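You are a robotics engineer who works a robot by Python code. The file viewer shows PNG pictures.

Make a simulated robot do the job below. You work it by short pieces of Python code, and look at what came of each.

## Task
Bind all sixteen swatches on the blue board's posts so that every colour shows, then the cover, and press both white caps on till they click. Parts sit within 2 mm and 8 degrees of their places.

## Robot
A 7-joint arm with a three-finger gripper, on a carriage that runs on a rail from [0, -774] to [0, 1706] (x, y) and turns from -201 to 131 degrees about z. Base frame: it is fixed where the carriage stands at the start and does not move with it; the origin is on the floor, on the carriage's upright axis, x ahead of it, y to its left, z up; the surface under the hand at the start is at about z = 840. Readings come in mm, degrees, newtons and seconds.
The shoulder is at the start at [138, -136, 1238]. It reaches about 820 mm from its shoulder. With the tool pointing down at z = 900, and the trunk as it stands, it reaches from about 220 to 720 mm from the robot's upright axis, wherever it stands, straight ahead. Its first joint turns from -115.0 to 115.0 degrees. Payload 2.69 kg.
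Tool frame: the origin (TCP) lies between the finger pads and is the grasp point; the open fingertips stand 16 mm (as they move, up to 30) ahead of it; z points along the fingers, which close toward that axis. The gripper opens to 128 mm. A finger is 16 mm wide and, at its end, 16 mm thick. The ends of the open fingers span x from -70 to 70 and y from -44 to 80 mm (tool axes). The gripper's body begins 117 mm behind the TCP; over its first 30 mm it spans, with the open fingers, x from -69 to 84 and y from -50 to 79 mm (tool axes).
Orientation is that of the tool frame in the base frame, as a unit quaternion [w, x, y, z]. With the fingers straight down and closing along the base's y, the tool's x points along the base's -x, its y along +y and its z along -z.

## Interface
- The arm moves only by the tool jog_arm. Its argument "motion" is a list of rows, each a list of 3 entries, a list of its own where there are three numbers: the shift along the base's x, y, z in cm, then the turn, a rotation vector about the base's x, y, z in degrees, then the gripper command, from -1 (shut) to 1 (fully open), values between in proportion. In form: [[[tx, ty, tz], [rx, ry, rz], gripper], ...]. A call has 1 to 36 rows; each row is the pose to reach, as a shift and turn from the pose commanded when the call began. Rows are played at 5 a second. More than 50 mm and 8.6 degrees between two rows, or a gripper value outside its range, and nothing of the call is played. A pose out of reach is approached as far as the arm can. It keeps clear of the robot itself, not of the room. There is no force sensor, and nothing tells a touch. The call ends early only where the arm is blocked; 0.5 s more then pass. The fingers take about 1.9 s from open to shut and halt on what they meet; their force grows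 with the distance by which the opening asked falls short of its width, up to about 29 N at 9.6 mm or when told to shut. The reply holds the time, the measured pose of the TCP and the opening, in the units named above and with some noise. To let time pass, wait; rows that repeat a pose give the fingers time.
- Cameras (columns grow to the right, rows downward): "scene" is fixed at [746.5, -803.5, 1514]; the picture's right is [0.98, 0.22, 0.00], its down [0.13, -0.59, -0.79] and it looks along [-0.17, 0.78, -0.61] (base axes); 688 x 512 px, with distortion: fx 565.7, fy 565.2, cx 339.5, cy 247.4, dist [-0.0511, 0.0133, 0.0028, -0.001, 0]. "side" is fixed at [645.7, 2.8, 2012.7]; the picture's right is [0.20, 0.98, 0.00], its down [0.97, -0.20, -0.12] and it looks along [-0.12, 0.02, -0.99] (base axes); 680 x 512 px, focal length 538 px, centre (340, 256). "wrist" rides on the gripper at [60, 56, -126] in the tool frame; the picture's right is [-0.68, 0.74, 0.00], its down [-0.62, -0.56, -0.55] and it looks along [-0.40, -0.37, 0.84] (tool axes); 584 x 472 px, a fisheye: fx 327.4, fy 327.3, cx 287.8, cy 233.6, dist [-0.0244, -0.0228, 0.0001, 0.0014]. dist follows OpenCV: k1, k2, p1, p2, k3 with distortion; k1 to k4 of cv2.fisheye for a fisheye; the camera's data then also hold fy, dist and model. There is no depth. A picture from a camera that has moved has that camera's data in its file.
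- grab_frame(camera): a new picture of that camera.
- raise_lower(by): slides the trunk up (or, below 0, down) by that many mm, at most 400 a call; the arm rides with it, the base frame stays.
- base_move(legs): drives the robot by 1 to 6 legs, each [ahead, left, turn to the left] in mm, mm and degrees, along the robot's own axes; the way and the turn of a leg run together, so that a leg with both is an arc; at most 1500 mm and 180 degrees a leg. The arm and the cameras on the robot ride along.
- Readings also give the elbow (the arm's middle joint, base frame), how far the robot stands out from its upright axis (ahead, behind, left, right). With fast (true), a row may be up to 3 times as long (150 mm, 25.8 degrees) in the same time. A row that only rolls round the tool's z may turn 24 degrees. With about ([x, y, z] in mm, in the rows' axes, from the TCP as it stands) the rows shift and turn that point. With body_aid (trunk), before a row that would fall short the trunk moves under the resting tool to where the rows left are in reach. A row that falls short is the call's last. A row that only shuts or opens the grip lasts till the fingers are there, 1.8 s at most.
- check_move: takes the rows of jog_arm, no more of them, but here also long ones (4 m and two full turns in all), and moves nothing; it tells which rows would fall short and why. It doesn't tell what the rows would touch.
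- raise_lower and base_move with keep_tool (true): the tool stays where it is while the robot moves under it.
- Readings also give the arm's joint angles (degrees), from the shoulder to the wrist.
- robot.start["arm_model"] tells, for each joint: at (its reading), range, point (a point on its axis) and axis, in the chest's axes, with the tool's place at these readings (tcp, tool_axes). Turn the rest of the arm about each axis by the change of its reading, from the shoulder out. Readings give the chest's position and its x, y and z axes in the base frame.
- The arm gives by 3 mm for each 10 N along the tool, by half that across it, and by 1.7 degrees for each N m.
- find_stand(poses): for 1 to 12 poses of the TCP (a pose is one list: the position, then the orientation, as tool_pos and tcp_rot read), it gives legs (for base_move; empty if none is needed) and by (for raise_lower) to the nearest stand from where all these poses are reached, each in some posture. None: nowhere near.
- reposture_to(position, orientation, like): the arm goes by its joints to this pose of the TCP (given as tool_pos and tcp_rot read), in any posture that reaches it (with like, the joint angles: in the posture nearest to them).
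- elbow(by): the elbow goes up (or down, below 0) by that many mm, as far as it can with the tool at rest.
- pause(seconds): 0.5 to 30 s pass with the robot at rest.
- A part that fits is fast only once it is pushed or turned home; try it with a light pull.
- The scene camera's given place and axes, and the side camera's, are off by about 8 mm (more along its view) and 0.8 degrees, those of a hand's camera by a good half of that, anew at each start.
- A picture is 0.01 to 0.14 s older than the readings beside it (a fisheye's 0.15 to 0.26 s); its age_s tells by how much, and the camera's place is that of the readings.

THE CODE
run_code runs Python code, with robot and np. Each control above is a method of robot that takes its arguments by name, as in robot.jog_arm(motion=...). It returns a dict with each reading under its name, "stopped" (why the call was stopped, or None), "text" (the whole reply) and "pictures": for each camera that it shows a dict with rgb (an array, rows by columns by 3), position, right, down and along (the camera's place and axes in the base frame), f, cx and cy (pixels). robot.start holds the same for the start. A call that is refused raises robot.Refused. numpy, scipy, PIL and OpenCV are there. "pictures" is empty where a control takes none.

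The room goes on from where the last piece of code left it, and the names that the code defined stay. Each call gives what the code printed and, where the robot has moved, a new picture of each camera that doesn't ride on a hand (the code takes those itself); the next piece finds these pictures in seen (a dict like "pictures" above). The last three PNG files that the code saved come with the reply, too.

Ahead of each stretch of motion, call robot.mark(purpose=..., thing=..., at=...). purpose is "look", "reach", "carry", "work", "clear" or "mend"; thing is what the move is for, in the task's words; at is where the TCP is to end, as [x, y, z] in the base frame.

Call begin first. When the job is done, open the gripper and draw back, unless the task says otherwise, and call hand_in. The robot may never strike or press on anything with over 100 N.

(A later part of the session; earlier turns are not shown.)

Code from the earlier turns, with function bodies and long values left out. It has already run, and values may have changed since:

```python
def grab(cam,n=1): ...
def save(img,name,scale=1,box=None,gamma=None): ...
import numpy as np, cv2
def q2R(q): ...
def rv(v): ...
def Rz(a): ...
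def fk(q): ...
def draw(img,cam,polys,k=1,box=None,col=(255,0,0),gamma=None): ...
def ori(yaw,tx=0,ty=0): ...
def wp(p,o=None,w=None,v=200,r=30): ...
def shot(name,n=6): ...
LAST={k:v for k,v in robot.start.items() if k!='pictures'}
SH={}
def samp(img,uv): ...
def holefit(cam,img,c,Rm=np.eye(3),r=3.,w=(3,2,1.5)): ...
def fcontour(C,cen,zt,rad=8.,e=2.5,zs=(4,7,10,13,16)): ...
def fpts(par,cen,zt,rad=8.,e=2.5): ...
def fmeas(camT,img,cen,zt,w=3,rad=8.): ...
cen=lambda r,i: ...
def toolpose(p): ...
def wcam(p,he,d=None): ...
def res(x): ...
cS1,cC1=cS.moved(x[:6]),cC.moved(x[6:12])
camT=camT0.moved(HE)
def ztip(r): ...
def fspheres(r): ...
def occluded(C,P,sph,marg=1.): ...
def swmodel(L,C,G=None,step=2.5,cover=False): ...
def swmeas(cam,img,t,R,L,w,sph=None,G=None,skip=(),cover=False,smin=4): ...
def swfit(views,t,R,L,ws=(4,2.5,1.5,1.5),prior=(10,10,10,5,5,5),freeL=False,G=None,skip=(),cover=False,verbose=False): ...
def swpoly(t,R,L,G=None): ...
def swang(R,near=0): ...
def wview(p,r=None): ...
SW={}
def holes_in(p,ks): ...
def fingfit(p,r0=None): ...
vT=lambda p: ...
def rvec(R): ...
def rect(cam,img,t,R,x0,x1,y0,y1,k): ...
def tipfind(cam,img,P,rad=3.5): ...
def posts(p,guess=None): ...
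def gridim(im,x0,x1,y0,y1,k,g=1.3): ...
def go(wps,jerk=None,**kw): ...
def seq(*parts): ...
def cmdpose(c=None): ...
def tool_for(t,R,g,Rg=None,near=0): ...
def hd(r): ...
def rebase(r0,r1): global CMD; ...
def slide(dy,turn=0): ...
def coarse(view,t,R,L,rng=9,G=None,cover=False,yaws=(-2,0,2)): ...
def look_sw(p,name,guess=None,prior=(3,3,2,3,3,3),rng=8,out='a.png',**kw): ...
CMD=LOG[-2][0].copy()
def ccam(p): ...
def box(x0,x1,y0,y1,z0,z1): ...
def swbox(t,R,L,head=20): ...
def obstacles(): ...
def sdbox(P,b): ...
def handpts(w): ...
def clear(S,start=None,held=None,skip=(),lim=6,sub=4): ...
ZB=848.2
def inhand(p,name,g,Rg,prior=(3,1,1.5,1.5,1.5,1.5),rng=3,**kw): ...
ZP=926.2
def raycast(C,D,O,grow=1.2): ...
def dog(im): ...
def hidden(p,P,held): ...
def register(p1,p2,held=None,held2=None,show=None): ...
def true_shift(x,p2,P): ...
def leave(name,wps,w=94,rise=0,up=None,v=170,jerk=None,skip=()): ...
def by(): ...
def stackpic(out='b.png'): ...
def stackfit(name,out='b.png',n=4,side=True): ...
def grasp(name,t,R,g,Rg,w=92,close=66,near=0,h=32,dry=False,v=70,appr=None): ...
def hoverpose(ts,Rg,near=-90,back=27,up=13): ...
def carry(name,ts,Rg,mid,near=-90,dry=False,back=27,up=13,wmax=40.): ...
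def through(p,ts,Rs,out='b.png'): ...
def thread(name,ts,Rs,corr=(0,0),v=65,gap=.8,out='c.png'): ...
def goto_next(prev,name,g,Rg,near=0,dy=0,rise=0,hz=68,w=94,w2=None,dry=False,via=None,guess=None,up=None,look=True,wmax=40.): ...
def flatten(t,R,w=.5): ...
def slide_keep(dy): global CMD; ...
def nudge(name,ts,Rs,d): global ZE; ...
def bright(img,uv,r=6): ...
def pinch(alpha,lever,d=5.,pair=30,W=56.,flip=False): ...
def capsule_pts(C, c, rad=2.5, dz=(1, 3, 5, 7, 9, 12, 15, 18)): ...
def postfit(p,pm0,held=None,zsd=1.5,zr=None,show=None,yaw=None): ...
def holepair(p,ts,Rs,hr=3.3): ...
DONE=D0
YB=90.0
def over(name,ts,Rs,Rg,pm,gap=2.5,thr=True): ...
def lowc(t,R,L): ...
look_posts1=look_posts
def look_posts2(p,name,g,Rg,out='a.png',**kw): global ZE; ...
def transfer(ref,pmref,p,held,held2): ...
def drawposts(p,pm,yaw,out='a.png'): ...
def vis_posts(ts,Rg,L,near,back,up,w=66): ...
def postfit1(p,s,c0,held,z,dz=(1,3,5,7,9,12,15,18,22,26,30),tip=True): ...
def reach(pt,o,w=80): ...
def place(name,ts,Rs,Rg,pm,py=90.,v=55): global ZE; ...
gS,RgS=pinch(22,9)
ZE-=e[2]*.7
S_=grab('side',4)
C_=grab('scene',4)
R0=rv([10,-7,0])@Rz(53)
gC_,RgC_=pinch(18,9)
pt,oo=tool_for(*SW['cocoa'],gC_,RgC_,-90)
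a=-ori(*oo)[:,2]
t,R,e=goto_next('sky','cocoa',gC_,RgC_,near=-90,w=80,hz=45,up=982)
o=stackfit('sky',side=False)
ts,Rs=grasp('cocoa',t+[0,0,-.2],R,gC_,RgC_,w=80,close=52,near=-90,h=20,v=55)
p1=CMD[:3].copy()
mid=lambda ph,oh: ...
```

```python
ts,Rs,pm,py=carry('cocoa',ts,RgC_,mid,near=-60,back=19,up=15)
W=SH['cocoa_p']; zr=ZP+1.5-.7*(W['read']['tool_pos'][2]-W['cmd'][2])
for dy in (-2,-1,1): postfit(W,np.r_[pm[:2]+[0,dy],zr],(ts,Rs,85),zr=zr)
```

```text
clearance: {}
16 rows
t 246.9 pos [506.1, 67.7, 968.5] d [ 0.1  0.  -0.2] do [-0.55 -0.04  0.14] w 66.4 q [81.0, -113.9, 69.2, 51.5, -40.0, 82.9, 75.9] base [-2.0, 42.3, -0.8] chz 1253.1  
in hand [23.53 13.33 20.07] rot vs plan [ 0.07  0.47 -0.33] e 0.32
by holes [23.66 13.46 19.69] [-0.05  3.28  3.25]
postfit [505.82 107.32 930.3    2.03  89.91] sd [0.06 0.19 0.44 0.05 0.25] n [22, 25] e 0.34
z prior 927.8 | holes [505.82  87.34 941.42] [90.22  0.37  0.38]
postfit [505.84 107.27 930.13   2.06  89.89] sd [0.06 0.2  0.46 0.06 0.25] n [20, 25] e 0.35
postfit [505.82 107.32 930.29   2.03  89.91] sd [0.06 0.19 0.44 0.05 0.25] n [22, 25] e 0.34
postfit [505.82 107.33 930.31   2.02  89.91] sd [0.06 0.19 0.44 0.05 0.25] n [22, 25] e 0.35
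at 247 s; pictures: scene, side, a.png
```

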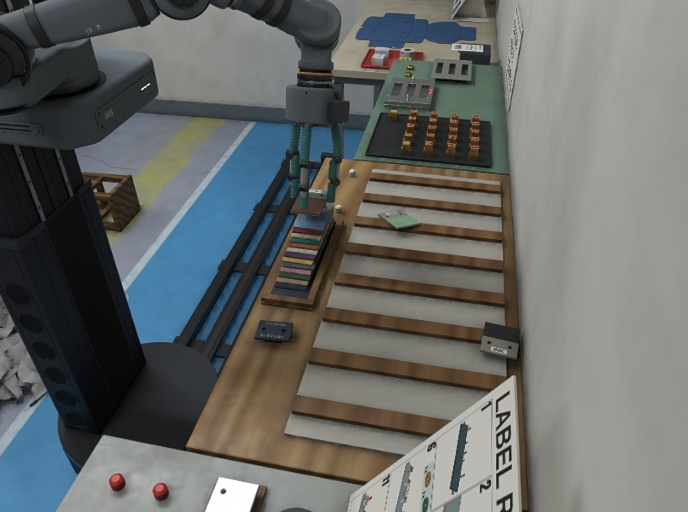

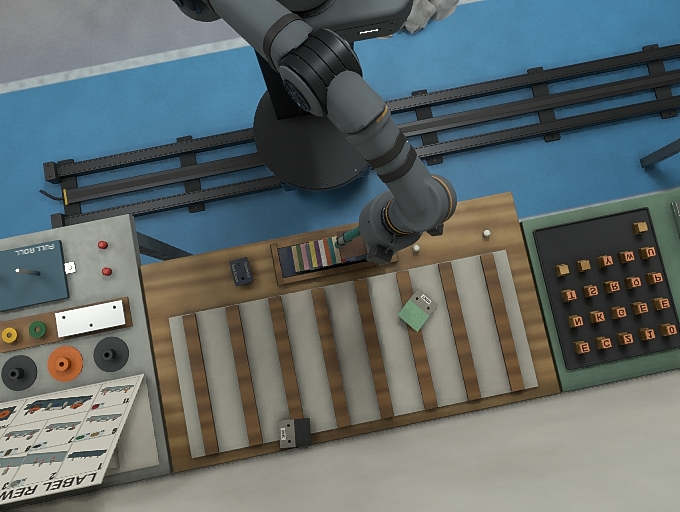

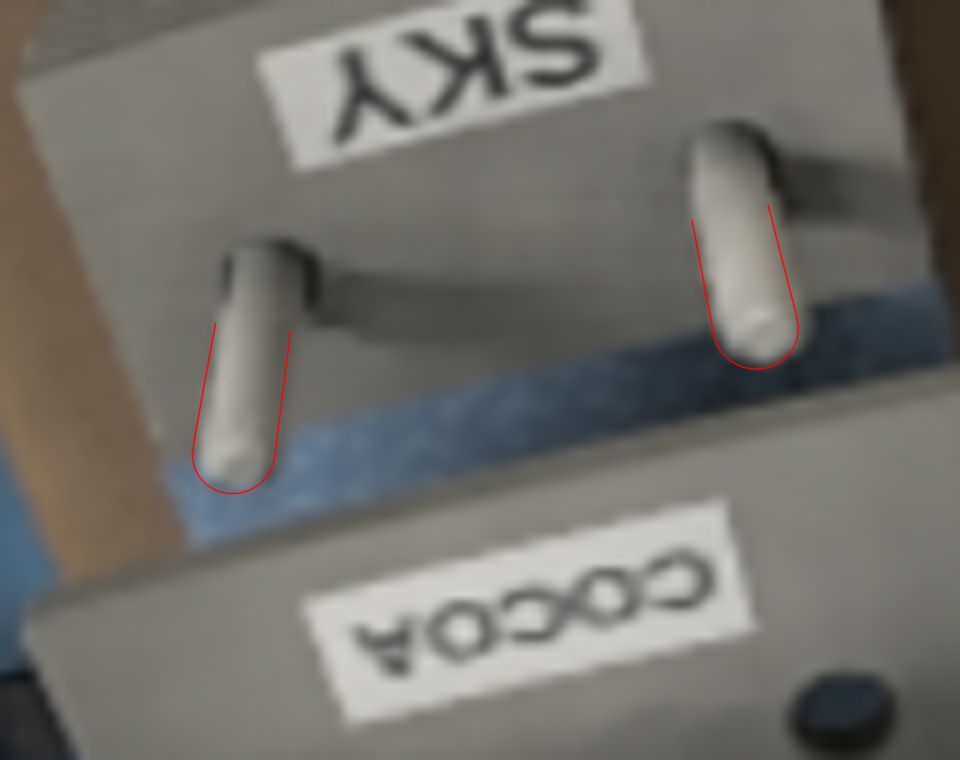

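```python
tsS=np.array([24.48,13.95,18.73])
pmT,x=transfer(SH['sky_p'],np.array([505.8,106.37,927.98]),W,(tsS,RgS,95),(ts,Rs,85)); print(pmT.round(2))
c=ccam(W); print('ray-adjusted', c.onz(c.proj(pm-[0,0,2.0]),pmT[2]-2.5).round(2))
drawposts(W,pmT,90)
```

```text
ref shift [-0.91 -0.46 -1.28 -0.03 -0.29 -0.17] 8778
[506.2  106.87 929.3 ]
ray-adjusted [505.64 106.58 926.8 ]
at 247 s; pictures: a.png
```

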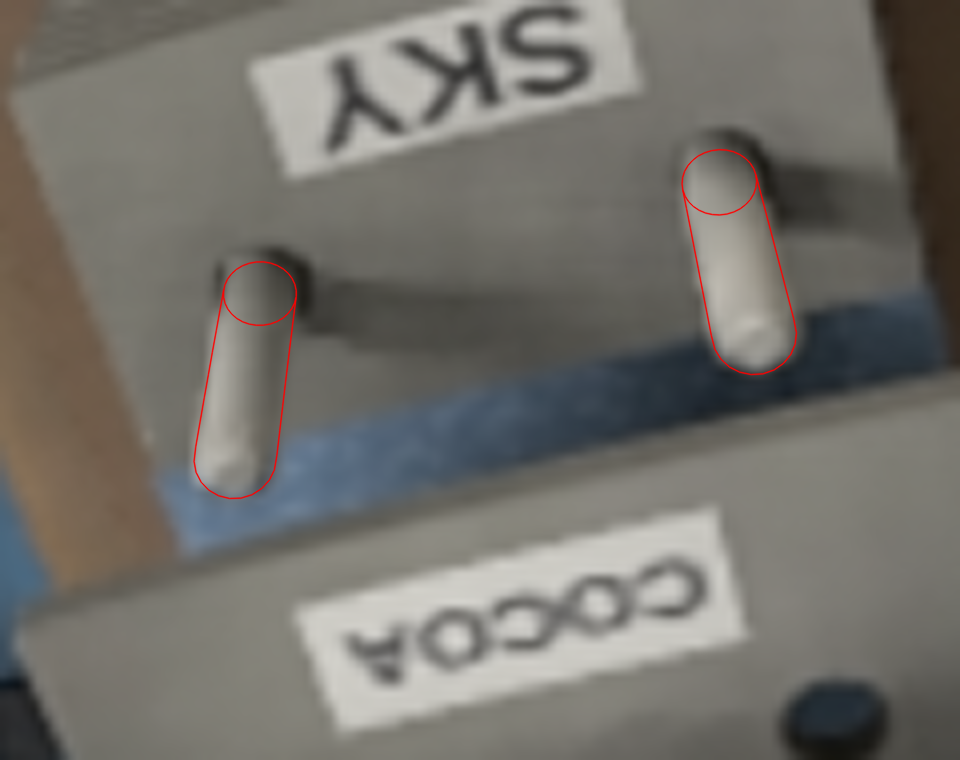

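```python
pm=np.array([506.25,106.7,929.0])
def place(name,ts,Rs,Rg,pm,py=90.,v=55,lim=2.3):
    global ZE
    ZE=pm[2]; t,R=cmdpose(); dyaw=swang(R@Rs,90)[0]-swang(R@Rg,90)[0]+.5*(90-py)
    robot.mark(purpose='carry',thing=name+(' swatch' if name!='cover' else ''),at=[float(a) for a in tool_for(np.r_[pm[:2],ZB+4*len(DONE)+7],Rz(YB),ts,Rg,CMD[3])[0]])
    e=over(name,ts,Rs,Rg@Rz(dyaw),pm,thr=False)
    if np.hypot(*e[:2])<lim:
        ZE-=e[2]*.7; return e,thread(name,ts,Rs,(-e[0]*.9,-e[1]*.9),v=v)
    print('error large, not threaded'); return e,None
e,sl=place('cocoa',ts,Rs,RgC_,pm,90.)
```

```text
step [ 0.4 19.4 -5.9]
t 248.1 pos [506.2, 87.7, 962.8] d [-0.2  0.7  0. ] do [-0.33 -0.04  0.07] w 66.4 q [77.0, -112.3, 70.6, 49.8, -39.9, 83.9, 77.5] base [-2.0, 42.3, -0.8] chz 1253.1  
hand off by [-0.37  0.85  1.  ] turn [-0.14  0.46  0.1 ] 12496
t 249.3 pos [506.1, 85.7, 937.2] d [-0.6 -0.6 -0.9] do [-0.33 -0.04  0.07] w 66.4 q [76.9, -112.1, 73.8, 48.9, -39.0, 81.0, 79.2] base [-2.0, 42.3, -0.8] chz 1253.1  
in hand [23.33 13.22 20.35] rot vs plan [ 0.13 -0.84  0.06] e 0.36
slip [-0.3 -0.2  0.5]
at 249 s; pictures: scene, side, b.png, c.png
```

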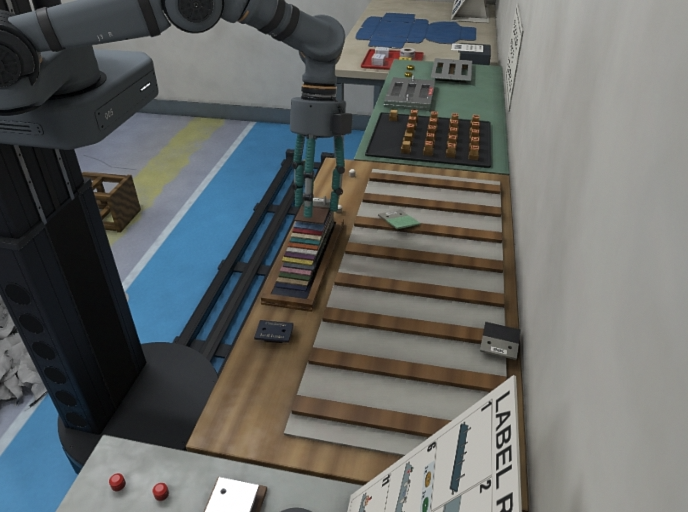

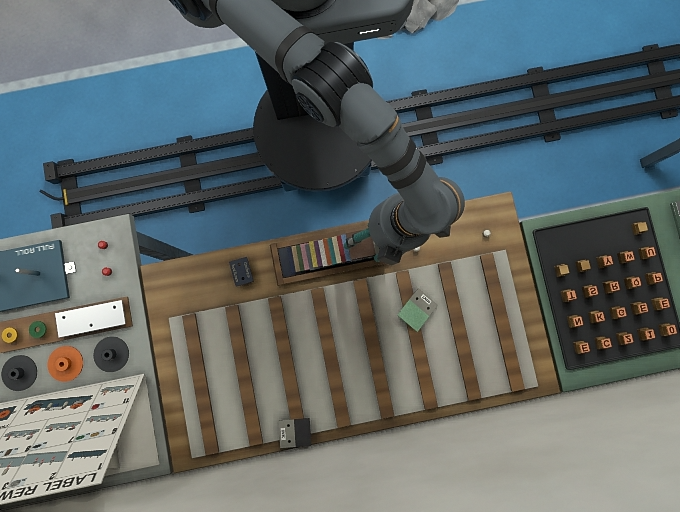

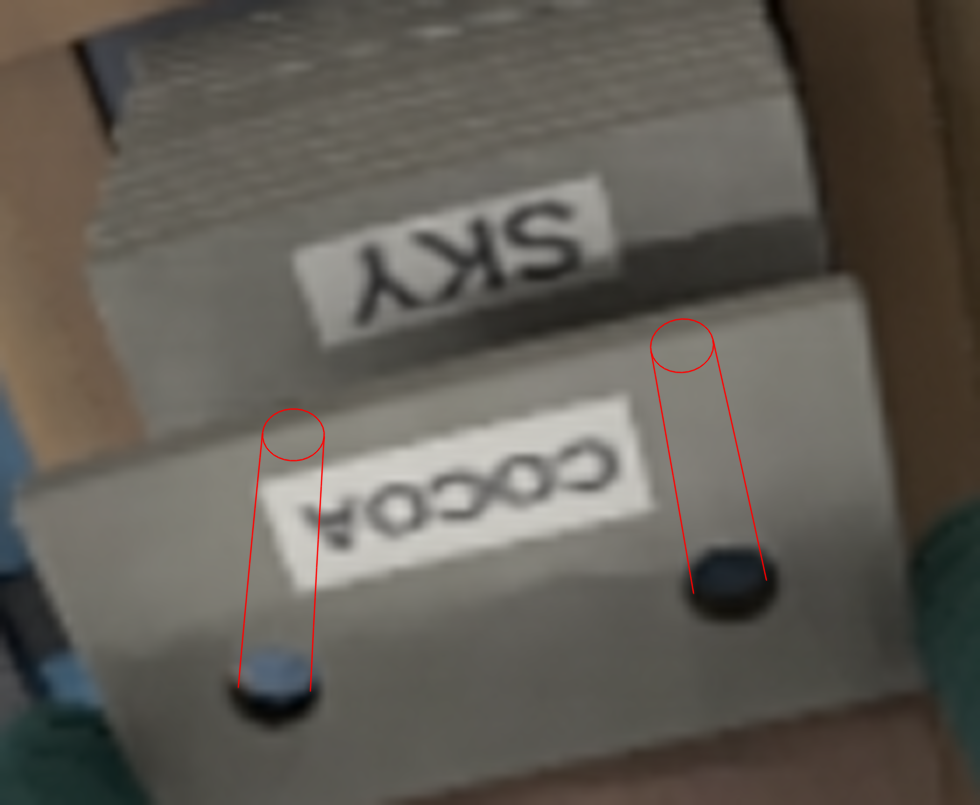

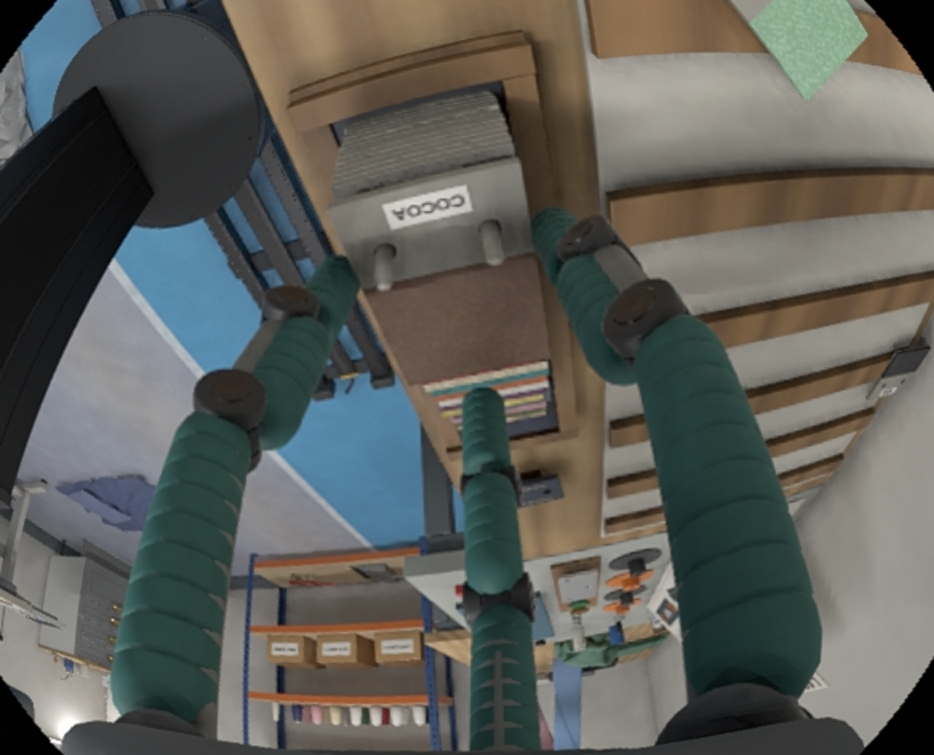

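```python
S_=grab('side',4); C_=grab('scene',4)
o=swfit([(cS1,S_['avg'],None),(cC1,C_['avg'],None)],*SW['mint'],75,ws=(3,2,1.5,1.2),prior=(4,4,2,3,3,3)); print(o[0].round(1),swang(o[1],129),o[3],lowc(o[0],o[1],75)); print(SW['mint'][0],swang(SW['mint'][1],129),lowc(*SW['mint'],75))
def gclear(name,g,Rg,near,pose=None,wo=80,wc=66,keys=('mat','table')+tuple('rail%d'%i for i in range(8))):
    pt,oo=tool_for(*(pose or SW[name]),g,Rg,near); res={}; O=obstacles()
    for w in (wo,(wo+wc)/2,wc):
        P,r,lab=handpts(w); t,R=cmdpose(np.r_[pt,oo,w]); Pw=t+P@R.T
        for k in keys:
            d=sdbox(Pw,O[k])-r; i=d.argmin()
            if d[i]<8 and (k not in res or d[i]<res[k][0]): res[k]=(round(float(d[i]),1),str(lab[i]))
    return res
for flip,pair in ((False,30),(True,-90)):
  for al in (14,18):
    for lv in (18,24,30,36):
        g,Rg=pinch(al,lv,d=4.5,pair=pair,flip=flip); print(flip,al,lv,gclear('mint',g,Rg,0))
```

```text
[652.9 175.8 854.1] [129.   -13.1   -0.69] 0.35600160545503295 [[618.6, 172.8, 850.3], [662.2, 207.2, 842.8], [665.7, 116.1, 864.0], [709.3, 150.5, 856.6]]
[652.6 175.6 854.5] [129. -12.   0.] [[618.3, 172.7, 851.0], [661.8, 207.2, 843.7], [665.5, 115.7, 863.1], [709.0, 150.2, 855.8]]
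False 14 18 {'mat': (-0.3, 'f1'), 'table': (4.2, 'f1'), 'rail5': (0.0, 'f2')}
False 14 24 {'mat': (0.7, 'f1'), 'table': (5.2, 'f1'), 'rail5': (1.0, 'f2')}
False 14 30 {'mat': (1.7, 'f1'), 'table': (6.2, 'f1'), 'rail5': (2.0, 'f2')}
False 14 36 {'mat': (2.6, 'f1'), 'table': (7.1, 'f1'), 'rail5': (-0.0, 'f1')}
False 18 18 {'mat': (-0.8, 'f1'), 'table': (3.7, 'f1'), 'rail5': (-0.2, 'f2')}
False 18 24 {'mat': (0.2, 'f1'), 'table': (4.7, 'f1'), 'rail5': (0.7, 'f2')}
False 18 30 {'mat': (1.1, 'f1'), 'table': (5.6, 'f1'), 'rail5': (1.7, 'f2')}
False 18 36 {'mat': (2.1, 'f1'), 'table': (6.6, 'f1'), 'rail5': (0.1, 'f1')}
True 14 18 {'mat': (1.9, 'f3'), 'table': (6.4, 'f3'), 'rail5': (1.4, 'f2'), 'rail6': (6.6, 'f1')}
True 14 24 {'mat': (2.9, 'f3'), 'table': (7.4, 'f3'), 'rail5': (2.4, 'f2')}
True 14 30 {'mat': (3.8, 'f3'), 'rail5': (3.4, 'f2')}
True 14 36 {'mat': (4.8, 'f3'), 'rail5': (0.5, 'f3')}
True 18 18 {'mat': (1.6, 'f3'), 'table': (6.1, 'f3'), 'rail5': (1.1, 'f2')}
True 18 24 {'mat': (2.6, 'f3'), 'table': (7.1, 'f3'), 'rail5': (2.1, 'f2')}
True 18 30 {'mat': (3.6, 'f3'), 'rail5': (3.3, 'f2')}
True 18 36 {'mat': (4.5, 'f3'), 'rail5': (0.7, 'f3')}
at 249 s; pictures: none, as the robot has not moved
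```

```python
for al in (0,4,8):
    for lv in (27,30,33):
        g,Rg=pinch(al,lv,d=4.5); print(al,lv,gclear('mint',g,Rg,0))
gM,RgM=pinch(3,30,d=4.5)
for back in (22,25,28): print(back,[vis_posts(gM,RgM,75,-60,back,up) for up in (10,14)])
goto_next('cocoa','mint',gM,RgM,near=0,w=80,hz=45,up=982,dry=True)
```

```text
0 27 {'mat': (3.0, 'f1'), 'table': (7.5, 'f1'), 'rail5': (2.5, 'f2')}
0 30 {'mat': (3.5, 'f1'), 'rail5': (3.0, 'f2'), 'table': (8.0, 'f1')}
0 33 {'mat': (4.0, 'f1'), 'rail5': (2.3, 'f1')}
4 27 {'mat': (2.6, 'f1'), 'table': (7.1, 'f1'), 'rail5': (2.3, 'f2')}
4 30 {'mat': (3.1, 'f1'), 'table': (7.6, 'f1'), 'rail5': (2.7, 'f2')}
4 33 {'mat': (3.6, 'f1'), 'rail5': (2.2, 'f1')}
8 27 {'mat': (2.0, 'f1'), 'table': (6.5, 'f1'), 'rail5': (2.0, 'f2')}
8 30 {'mat': (2.5, 'f1'), 'table': (7.0, 'f1'), 'rail5': (2.5, 'f2')}
8 33 {'mat': (3.0, 'f1'), 'table': (7.5, 'f1'), 'rail5': (2.2, 'f1')}
22 [['SSS.', 'SSS.'], ['SSS.', 'SSS.']]
25 [['....', '....'], ['....', '....']]
28 [['....', '....'], ['....', '....']]
clearance: {'stack': (5.6, 'f2', 0), 'postB': (5.8, 'f2', 4)}
12 rows; target [683.6 143.1 885.6] [-20.8 -14.3  -1.9]
every row is in reach
at 249 s; pictures: scene, side
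```

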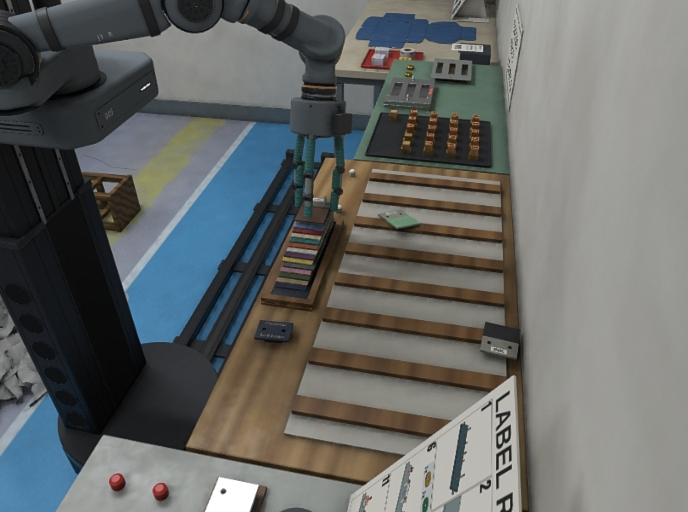

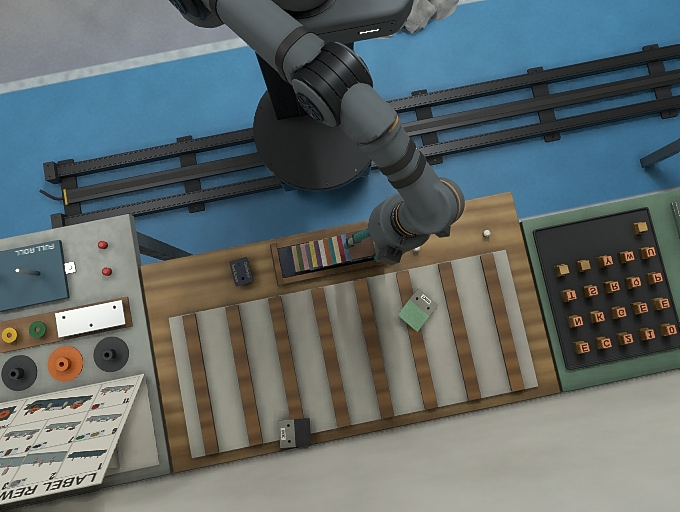

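```python
t,R,e=goto_next('cocoa','mint',gM,RgM,near=0,w=80,hz=40,up=986)
print(lowc(t,R,75))
o=stackfit('cocoa',side=False)
```

```text
clearance: {'stack': (5.6, 'f2', 0), 'postB': (5.4, 'f2', 5)}
12 rows; target [683.6 143.1 885.6] [-20.8 -14.3  -1.9]
t 250.1 pos [506.2, 85.8, 937.4] d [-0.5 -0.5 -0.7] do [-0.33 -0.04  0.07] w 79.8 q [77.0, -112.1, 73.8, 49.0, -39.0, 80.9, 79.2] base [-2.0, 42.3, -0.8] chz 1253.1  
t 252.7 pos [683.1, 155.0, 925.6] d [0.8 2.  1.3] do [-0.21  0.09  0.11] w 79.8 q [17.6, -44.7, 81.8, 31.2, -39.2, 85.9, 27.4] base [-2.0, 42.3, -0.8] chz 1249.3  
mint seen [653.15 174.14 852.1 ] [129.92 -12.28  -0.49] moved [ 0.5 -1.5 -2.4] e 0.34
[[618.9, 170.7, 848.5], [661.9, 205.8, 841.2], [666.9, 114.5, 861.1], [709.9, 149.7, 853.8]]
cocoa on stack [506.  106.3 904. ] [89.86 -0.05 -0.03] expected z 904.2 e 0.2
at 253 s; pictures: scene, side, a.png, b.png
```

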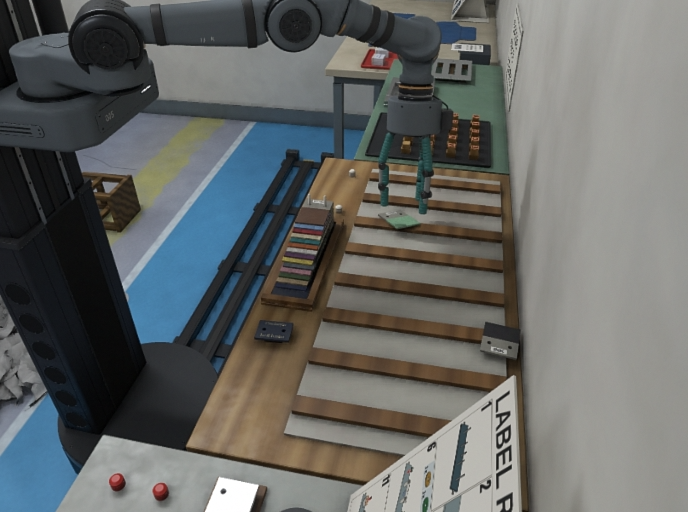

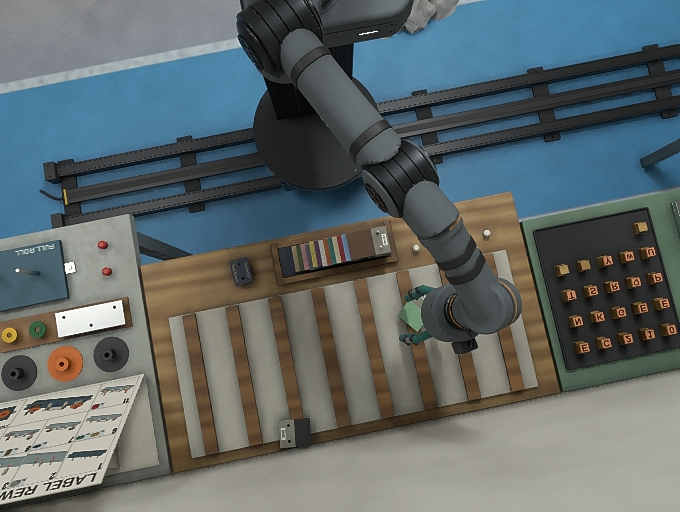

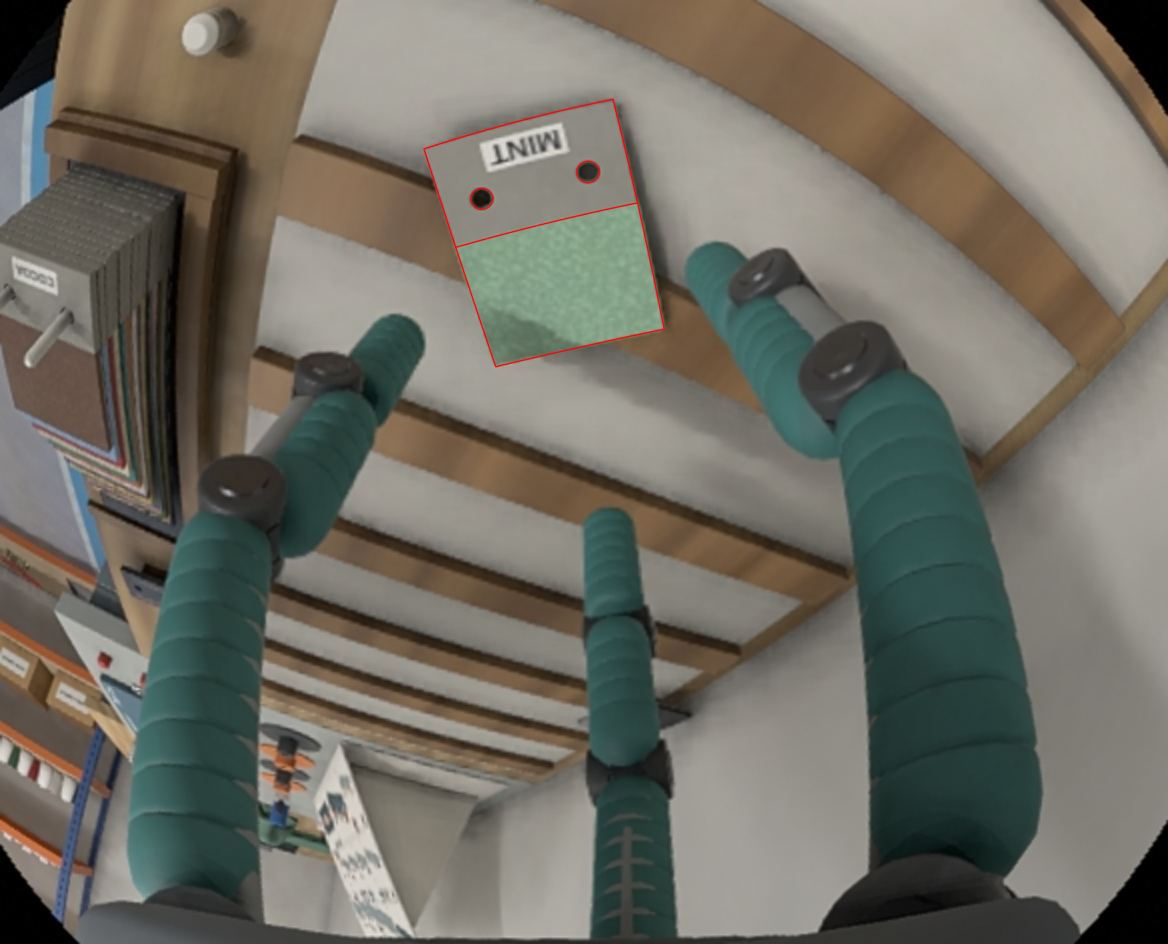

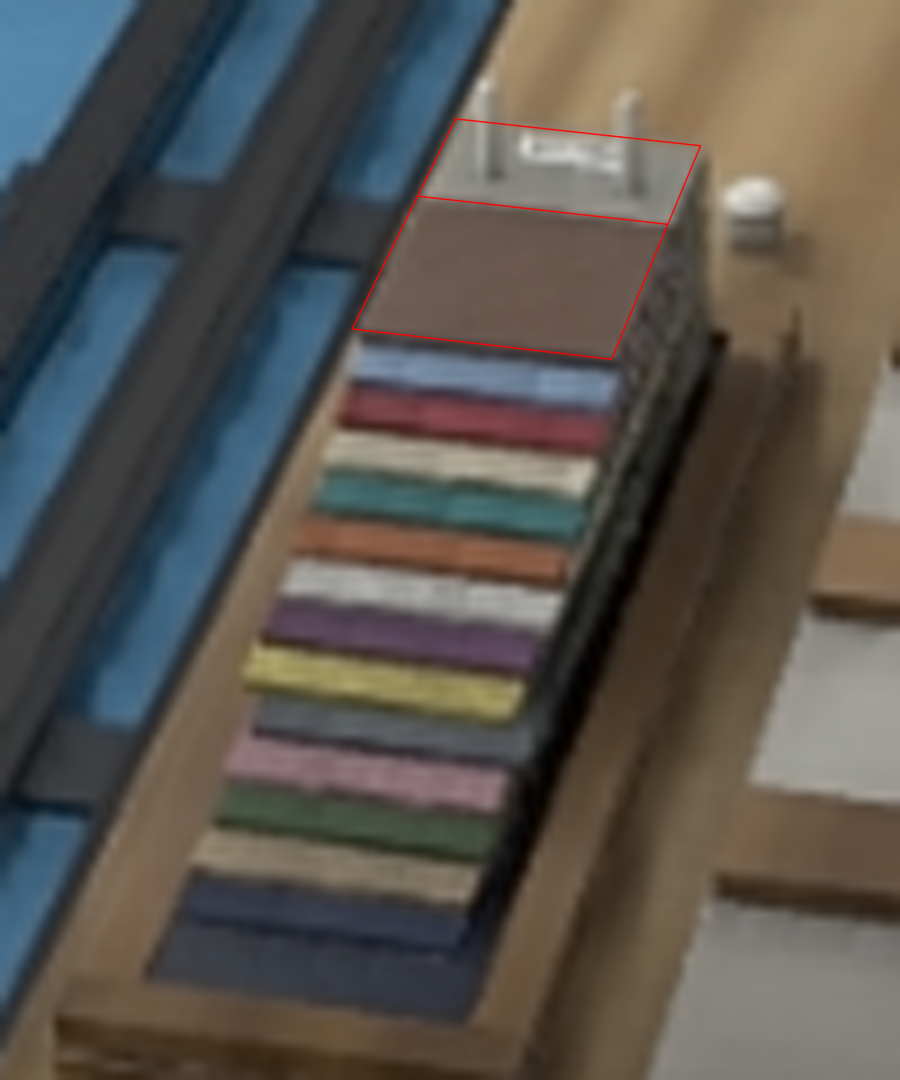

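```python
ts,Rs=grasp('mint',np.array([653.2,174.8,853.5]),R,gM,RgM,w=80,close=52,near=0,h=18,v=50); print(gM)
p1=CMD[:3].copy()
mid=lambda ph,oh:[wp(p1+[-3,-4,75],v=130,r=40),wp(ph+[40,5,10],oh+[7,-2,0],v=200,r=30)]
S=carry('mint',ts,RgM,mid,near=-60,dry=True,back=26,up=13)
```

```text
clearance: {'mint': (5.6, 'f1', 3), 'mat': (2.4, 'f1', 3), 'rail5': (3.4, 'f2', 3)}
grasp at [684.6 142.9 884.9] [-19.9 -14.6  -2.4]
t 254.5 pos [683.9, 145.5, 885.6] d [-0.7  2.6  0.7] do [-0.32  0.27  0.08] w 66.4 q [17.4, -43.4, 88.6, 27.2, -38.3, 81.6, 28.1] base [-2.0, 42.3, -0.8] chz 1253.9  
in hand [43.46 24.35 20.98] rot vs plan [-1.8   0.45 -0.8 ] e 0.32
[43.68130277 25.21941191 21.03583539]
clearance: {}
12 rows
every row is in reach
at 255 s; pictures: scene, side, c.png
```

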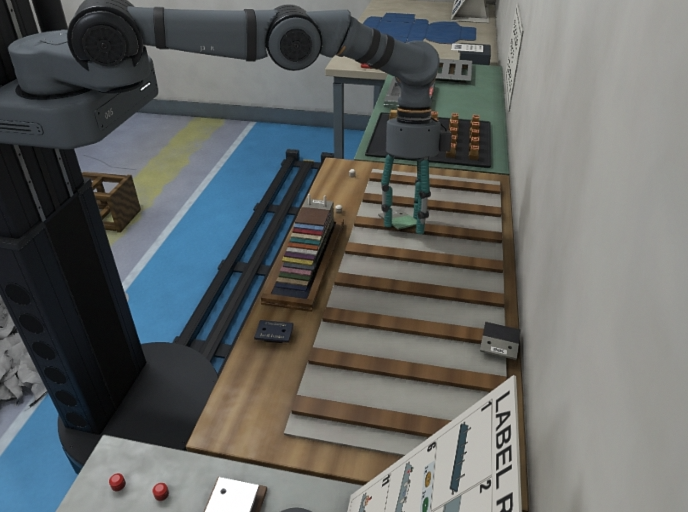

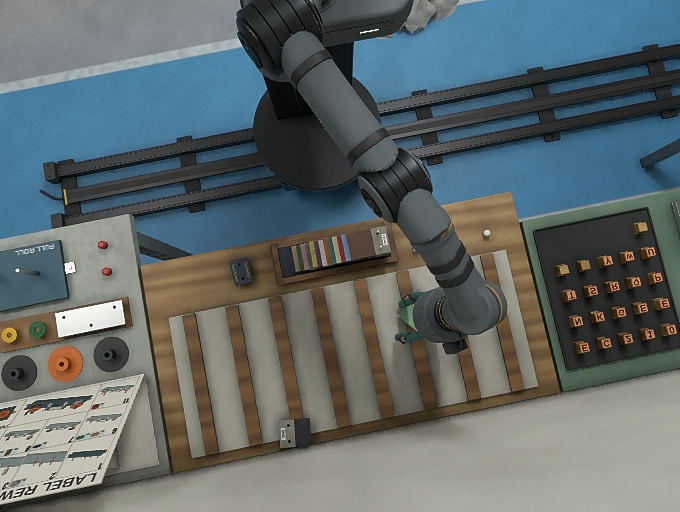

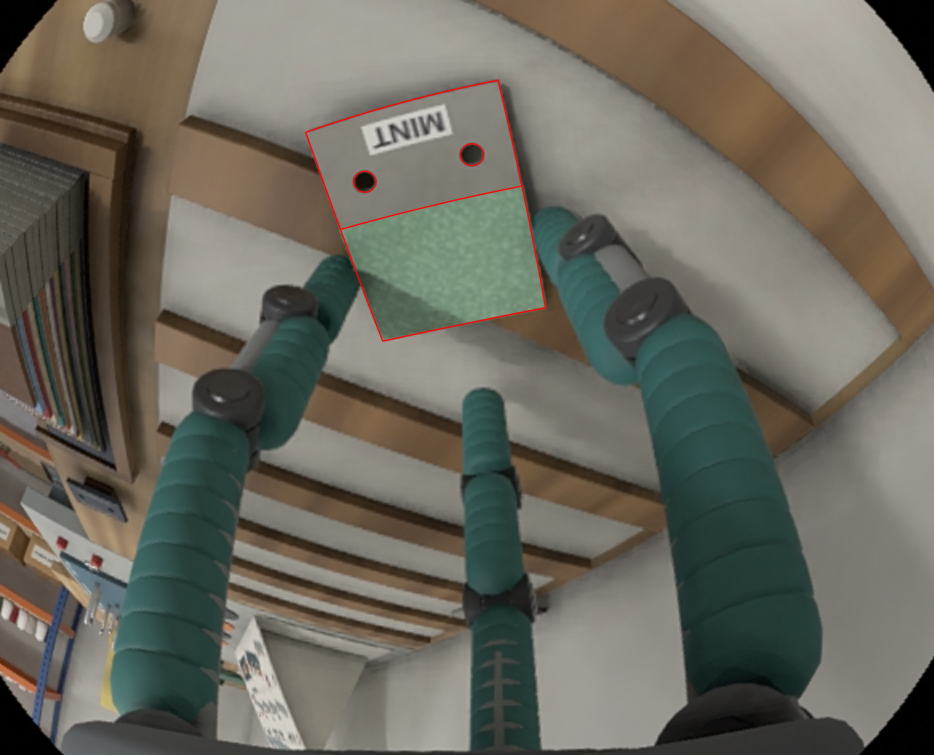

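```python
ts,Rs,pm,py=carry('mint',ts,RgM,mid,near=-60,back=26,up=13)
W=SH['mint_p']; r1=look_posts1(W,'mint',ts,RgM,out='b.png')
```

```text
clearance: {}
12 rows
t 257.4 pos [506.3, 30.6, 961.5] d [-0.1 -1.1 -1.3] do [-0.31  0.09  0.23] w 66.4 q [94.5, -114.2, 65.0, 59.3, -21.5, 66.7, 62.8] base [-2.0, 42.3, -0.8] chz 1253.7  
in hand [43.22 24.25 20.52] rot vs plan [-1.91 -1.85 -0.74] e 0.35
by holes [43.37 24.29 20.35] [0.11 3.1  3.26]
postfit [507.1  107.8  931.72   2.05  90.82] sd [0.05 0.06 0.57 0.05 0.19] n [22, 25] e 0.34
z prior 928.6 | holes [505.81  80.15 939.76] [90.87 -0.63 -2.54]
in hand [43.22 24.25 20.51] rot vs plan [-1.92 -1.85 -0.73] e 0.35
posts [506.77 107.76 929.35] z by reading/spacing 928.1 930.0 B-pred [0.4  0.43] True r 1.72 1.7 | holes [505.84  80.07 939.68] [90.87 -0.62 -2.55]
at 257 s; pictures: scene, side, a.png, b.png
```

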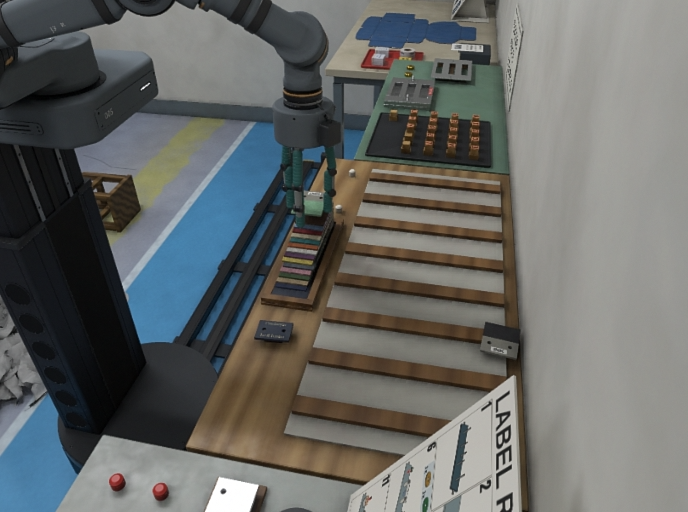

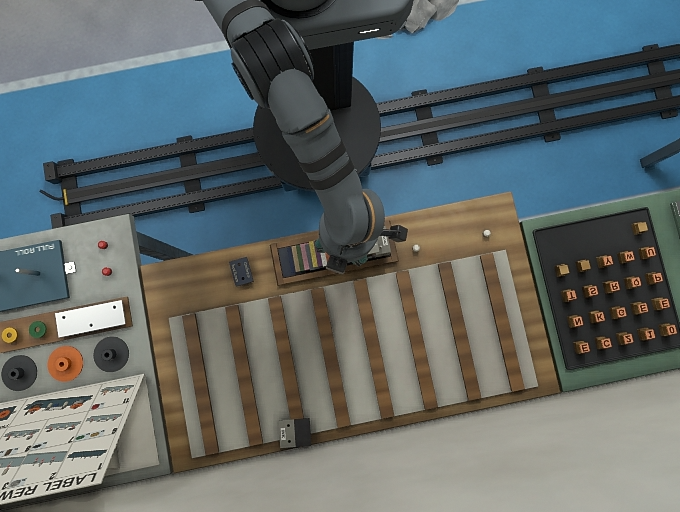

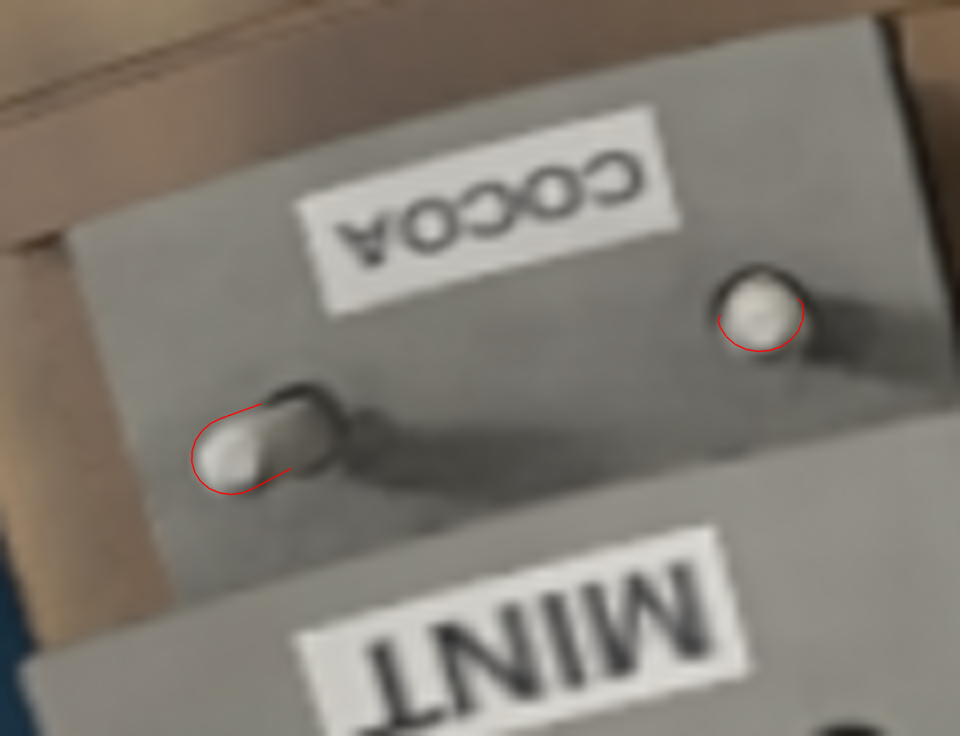

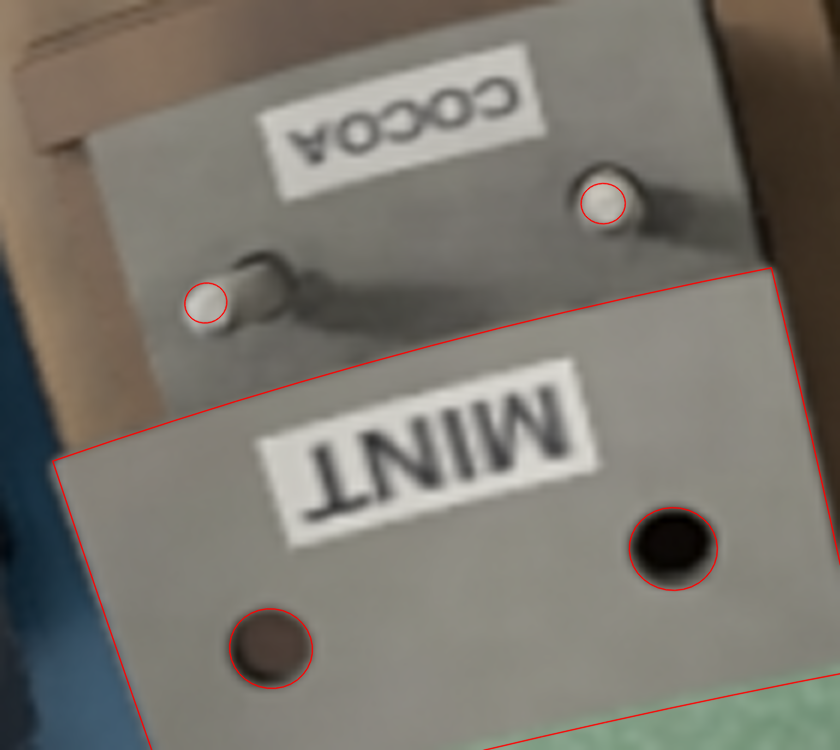

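```python
pm=np.array([506.85,107.7,929.0])
e,sl=place('mint',ts,Rs,RgM,pm,90.5)
```

```text
step [ 0.5 27.5 -4.3]
t 258.6 pos [506.8, 58.9, 958.2] d [-0.2 -0.3 -0.3] do [-0.21  0.11 -0.2 ] w 66.4 q [90.6, -113.8, 65.6, 59.9, -21.0, 64.9, 67.7] base [-2.0, 42.3, -0.8] chz 1257.8  
hand off by [ 1.08 -1.57  6.47] turn [1.44 0.02 0.16] 8062
t 260.1 pos [505.7, 61.5, 941.8] d [-0.3  0.9  9.1] do [-0.21  0.68 -0.13] w 66.4 q [89.8, -113.1, 67.9, 59.3, -19.7, 62.9, 67.9] base [-2.0, 42.3, -0.8] chz 1258.0  
in hand [43.63 25.84 15.68] rot vs plan [ 2.16 10.56  0.76] e 0.25
slip [ 0.3  1.6 -4.8]
at 261 s; pictures: scene, side, b.png, c.png
```

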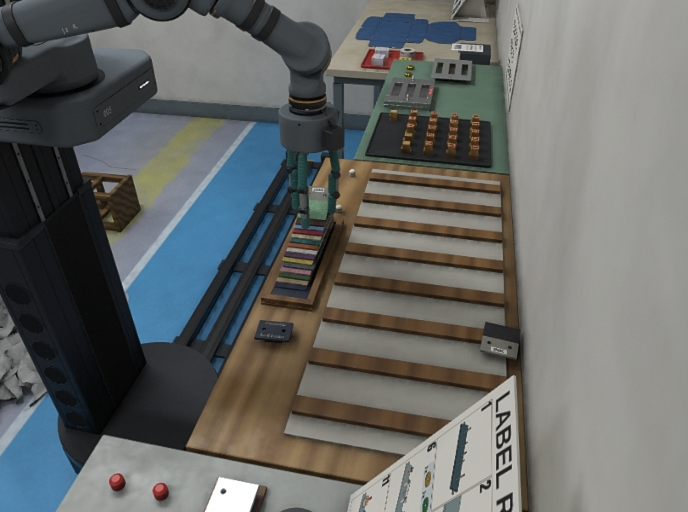

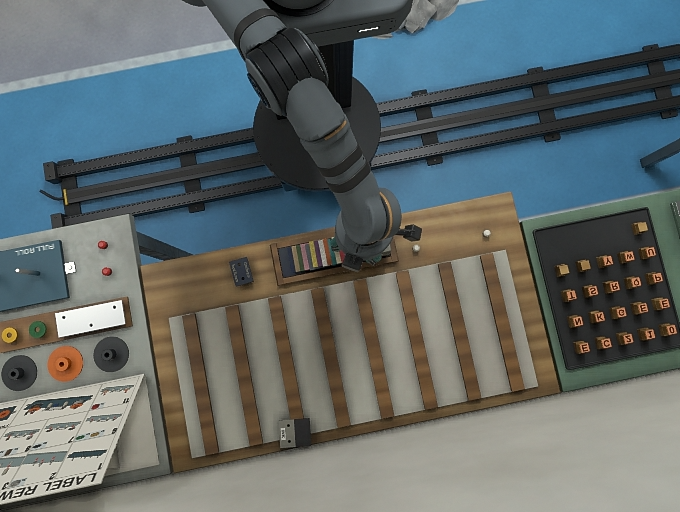

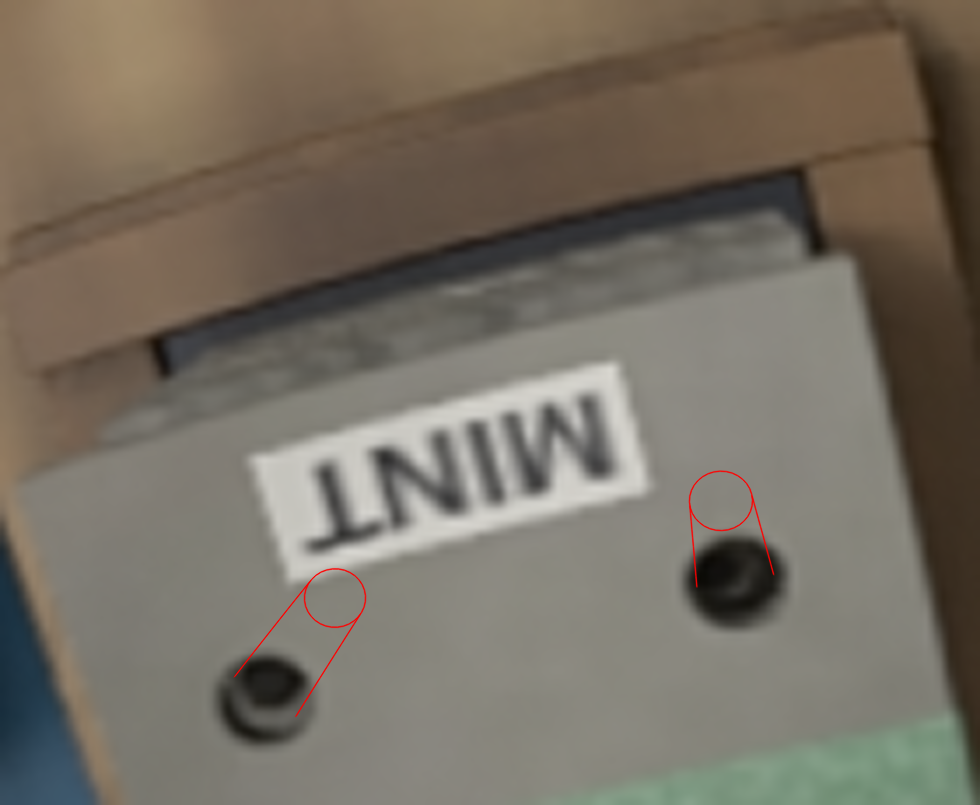

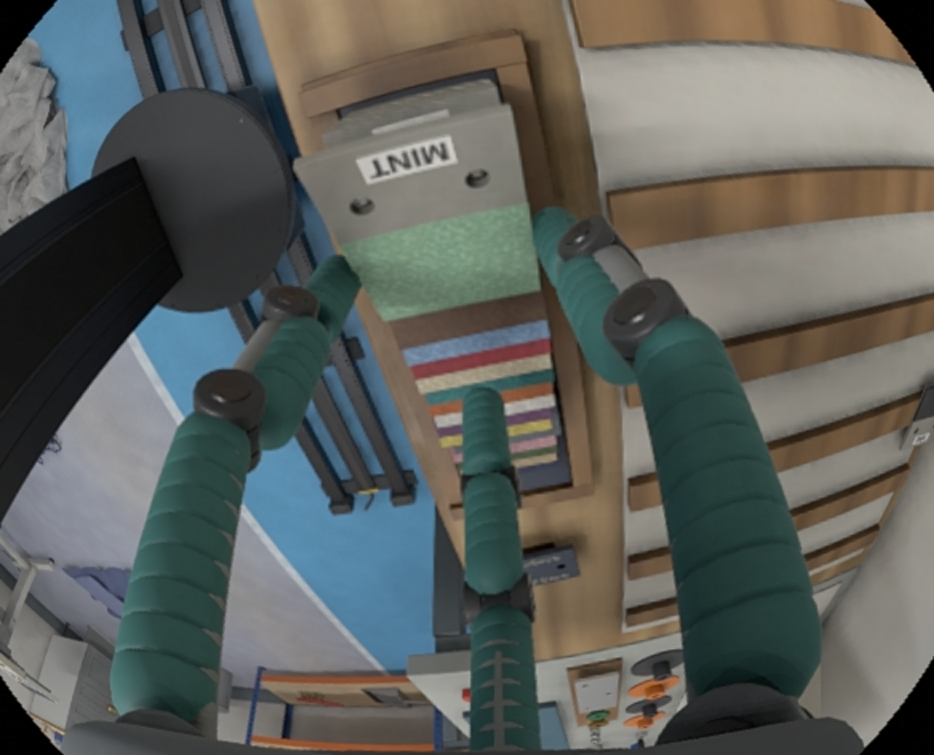

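```python
W=shot('mint_jam',6); print(CMD.round(2),LAST['tool_pos'],LAST['grip_width'])
best=None
P0=gM-RgM@[30,0,2]
for a in (14,18,22,26,30):
    Rg=RgM@rv([0,-a,0]); g=P0+Rg@[30,0,2]
    a_,A_=coarse(vT(W),g,Rg,75,4)
    o=swfit([vT(W)],a_,A_,75,prior=(3,2,3,4,4,3),ws=(4,2.5,1.5,1.2))
    print(a,o[0].round(1),rvec(RgM.T@o[1]).round(1),round(o[3],2))
    if best is None or o[3]<best[3]: best=o
tj,Rj=best[:2]
Rr=q2R(LAST['tcp_rot']); tr=np.array(LAST['tool_pos']); h=tr+Rr@tj; print('holes (by reading)',h.round(1),swang(Rr@Rj,90),lowc(h,Rr@Rj,75))
print('pinch point in swatch frame',(Rj.T@(P0-tj)).round(1))
save(draw(W['avg'],camT,swpoly(tj,Rj,75),6,(170,40,370,220),gamma=.8),'a.png')
C_=grab('scene',4); save(C_['avg'],'b.png',12,(275,165,355,245),gamma=.8)
```

```text
[505.99  60.62 932.72 -60.62  -3.     0.03  52.  ] [505.7, 61.5, 941.8] 66.4
14 [40.5 22.8 12.3] [ -0.4 -18.9   0.5] 0.4
18 [40.5 22.8 12.3] [ -0.4 -18.9   0.5] 0.4
22 [40.5 22.8 12.3] [ -0.4 -18.9   0.5] 0.4
26 [40.6 22.9 12.2] [  0.1 -20.3   0.2] 0.29
30 [41.3 22.9  7.6] [ -1.4 -24.9   1.1] 0.29
holes (by reading) [505.6 108.4 932.3] [90.31 25.59 -1.69] [[477.5, 128.2, 936.5], [533.5, 128.1, 938.2], [478.4, 60.5, 904.1], [534.3, 60.4, 905.8]]
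pinch point in swatch frame [-31.5  -0.   -2.6]
at 267 s; pictures: a.png, b.png
```

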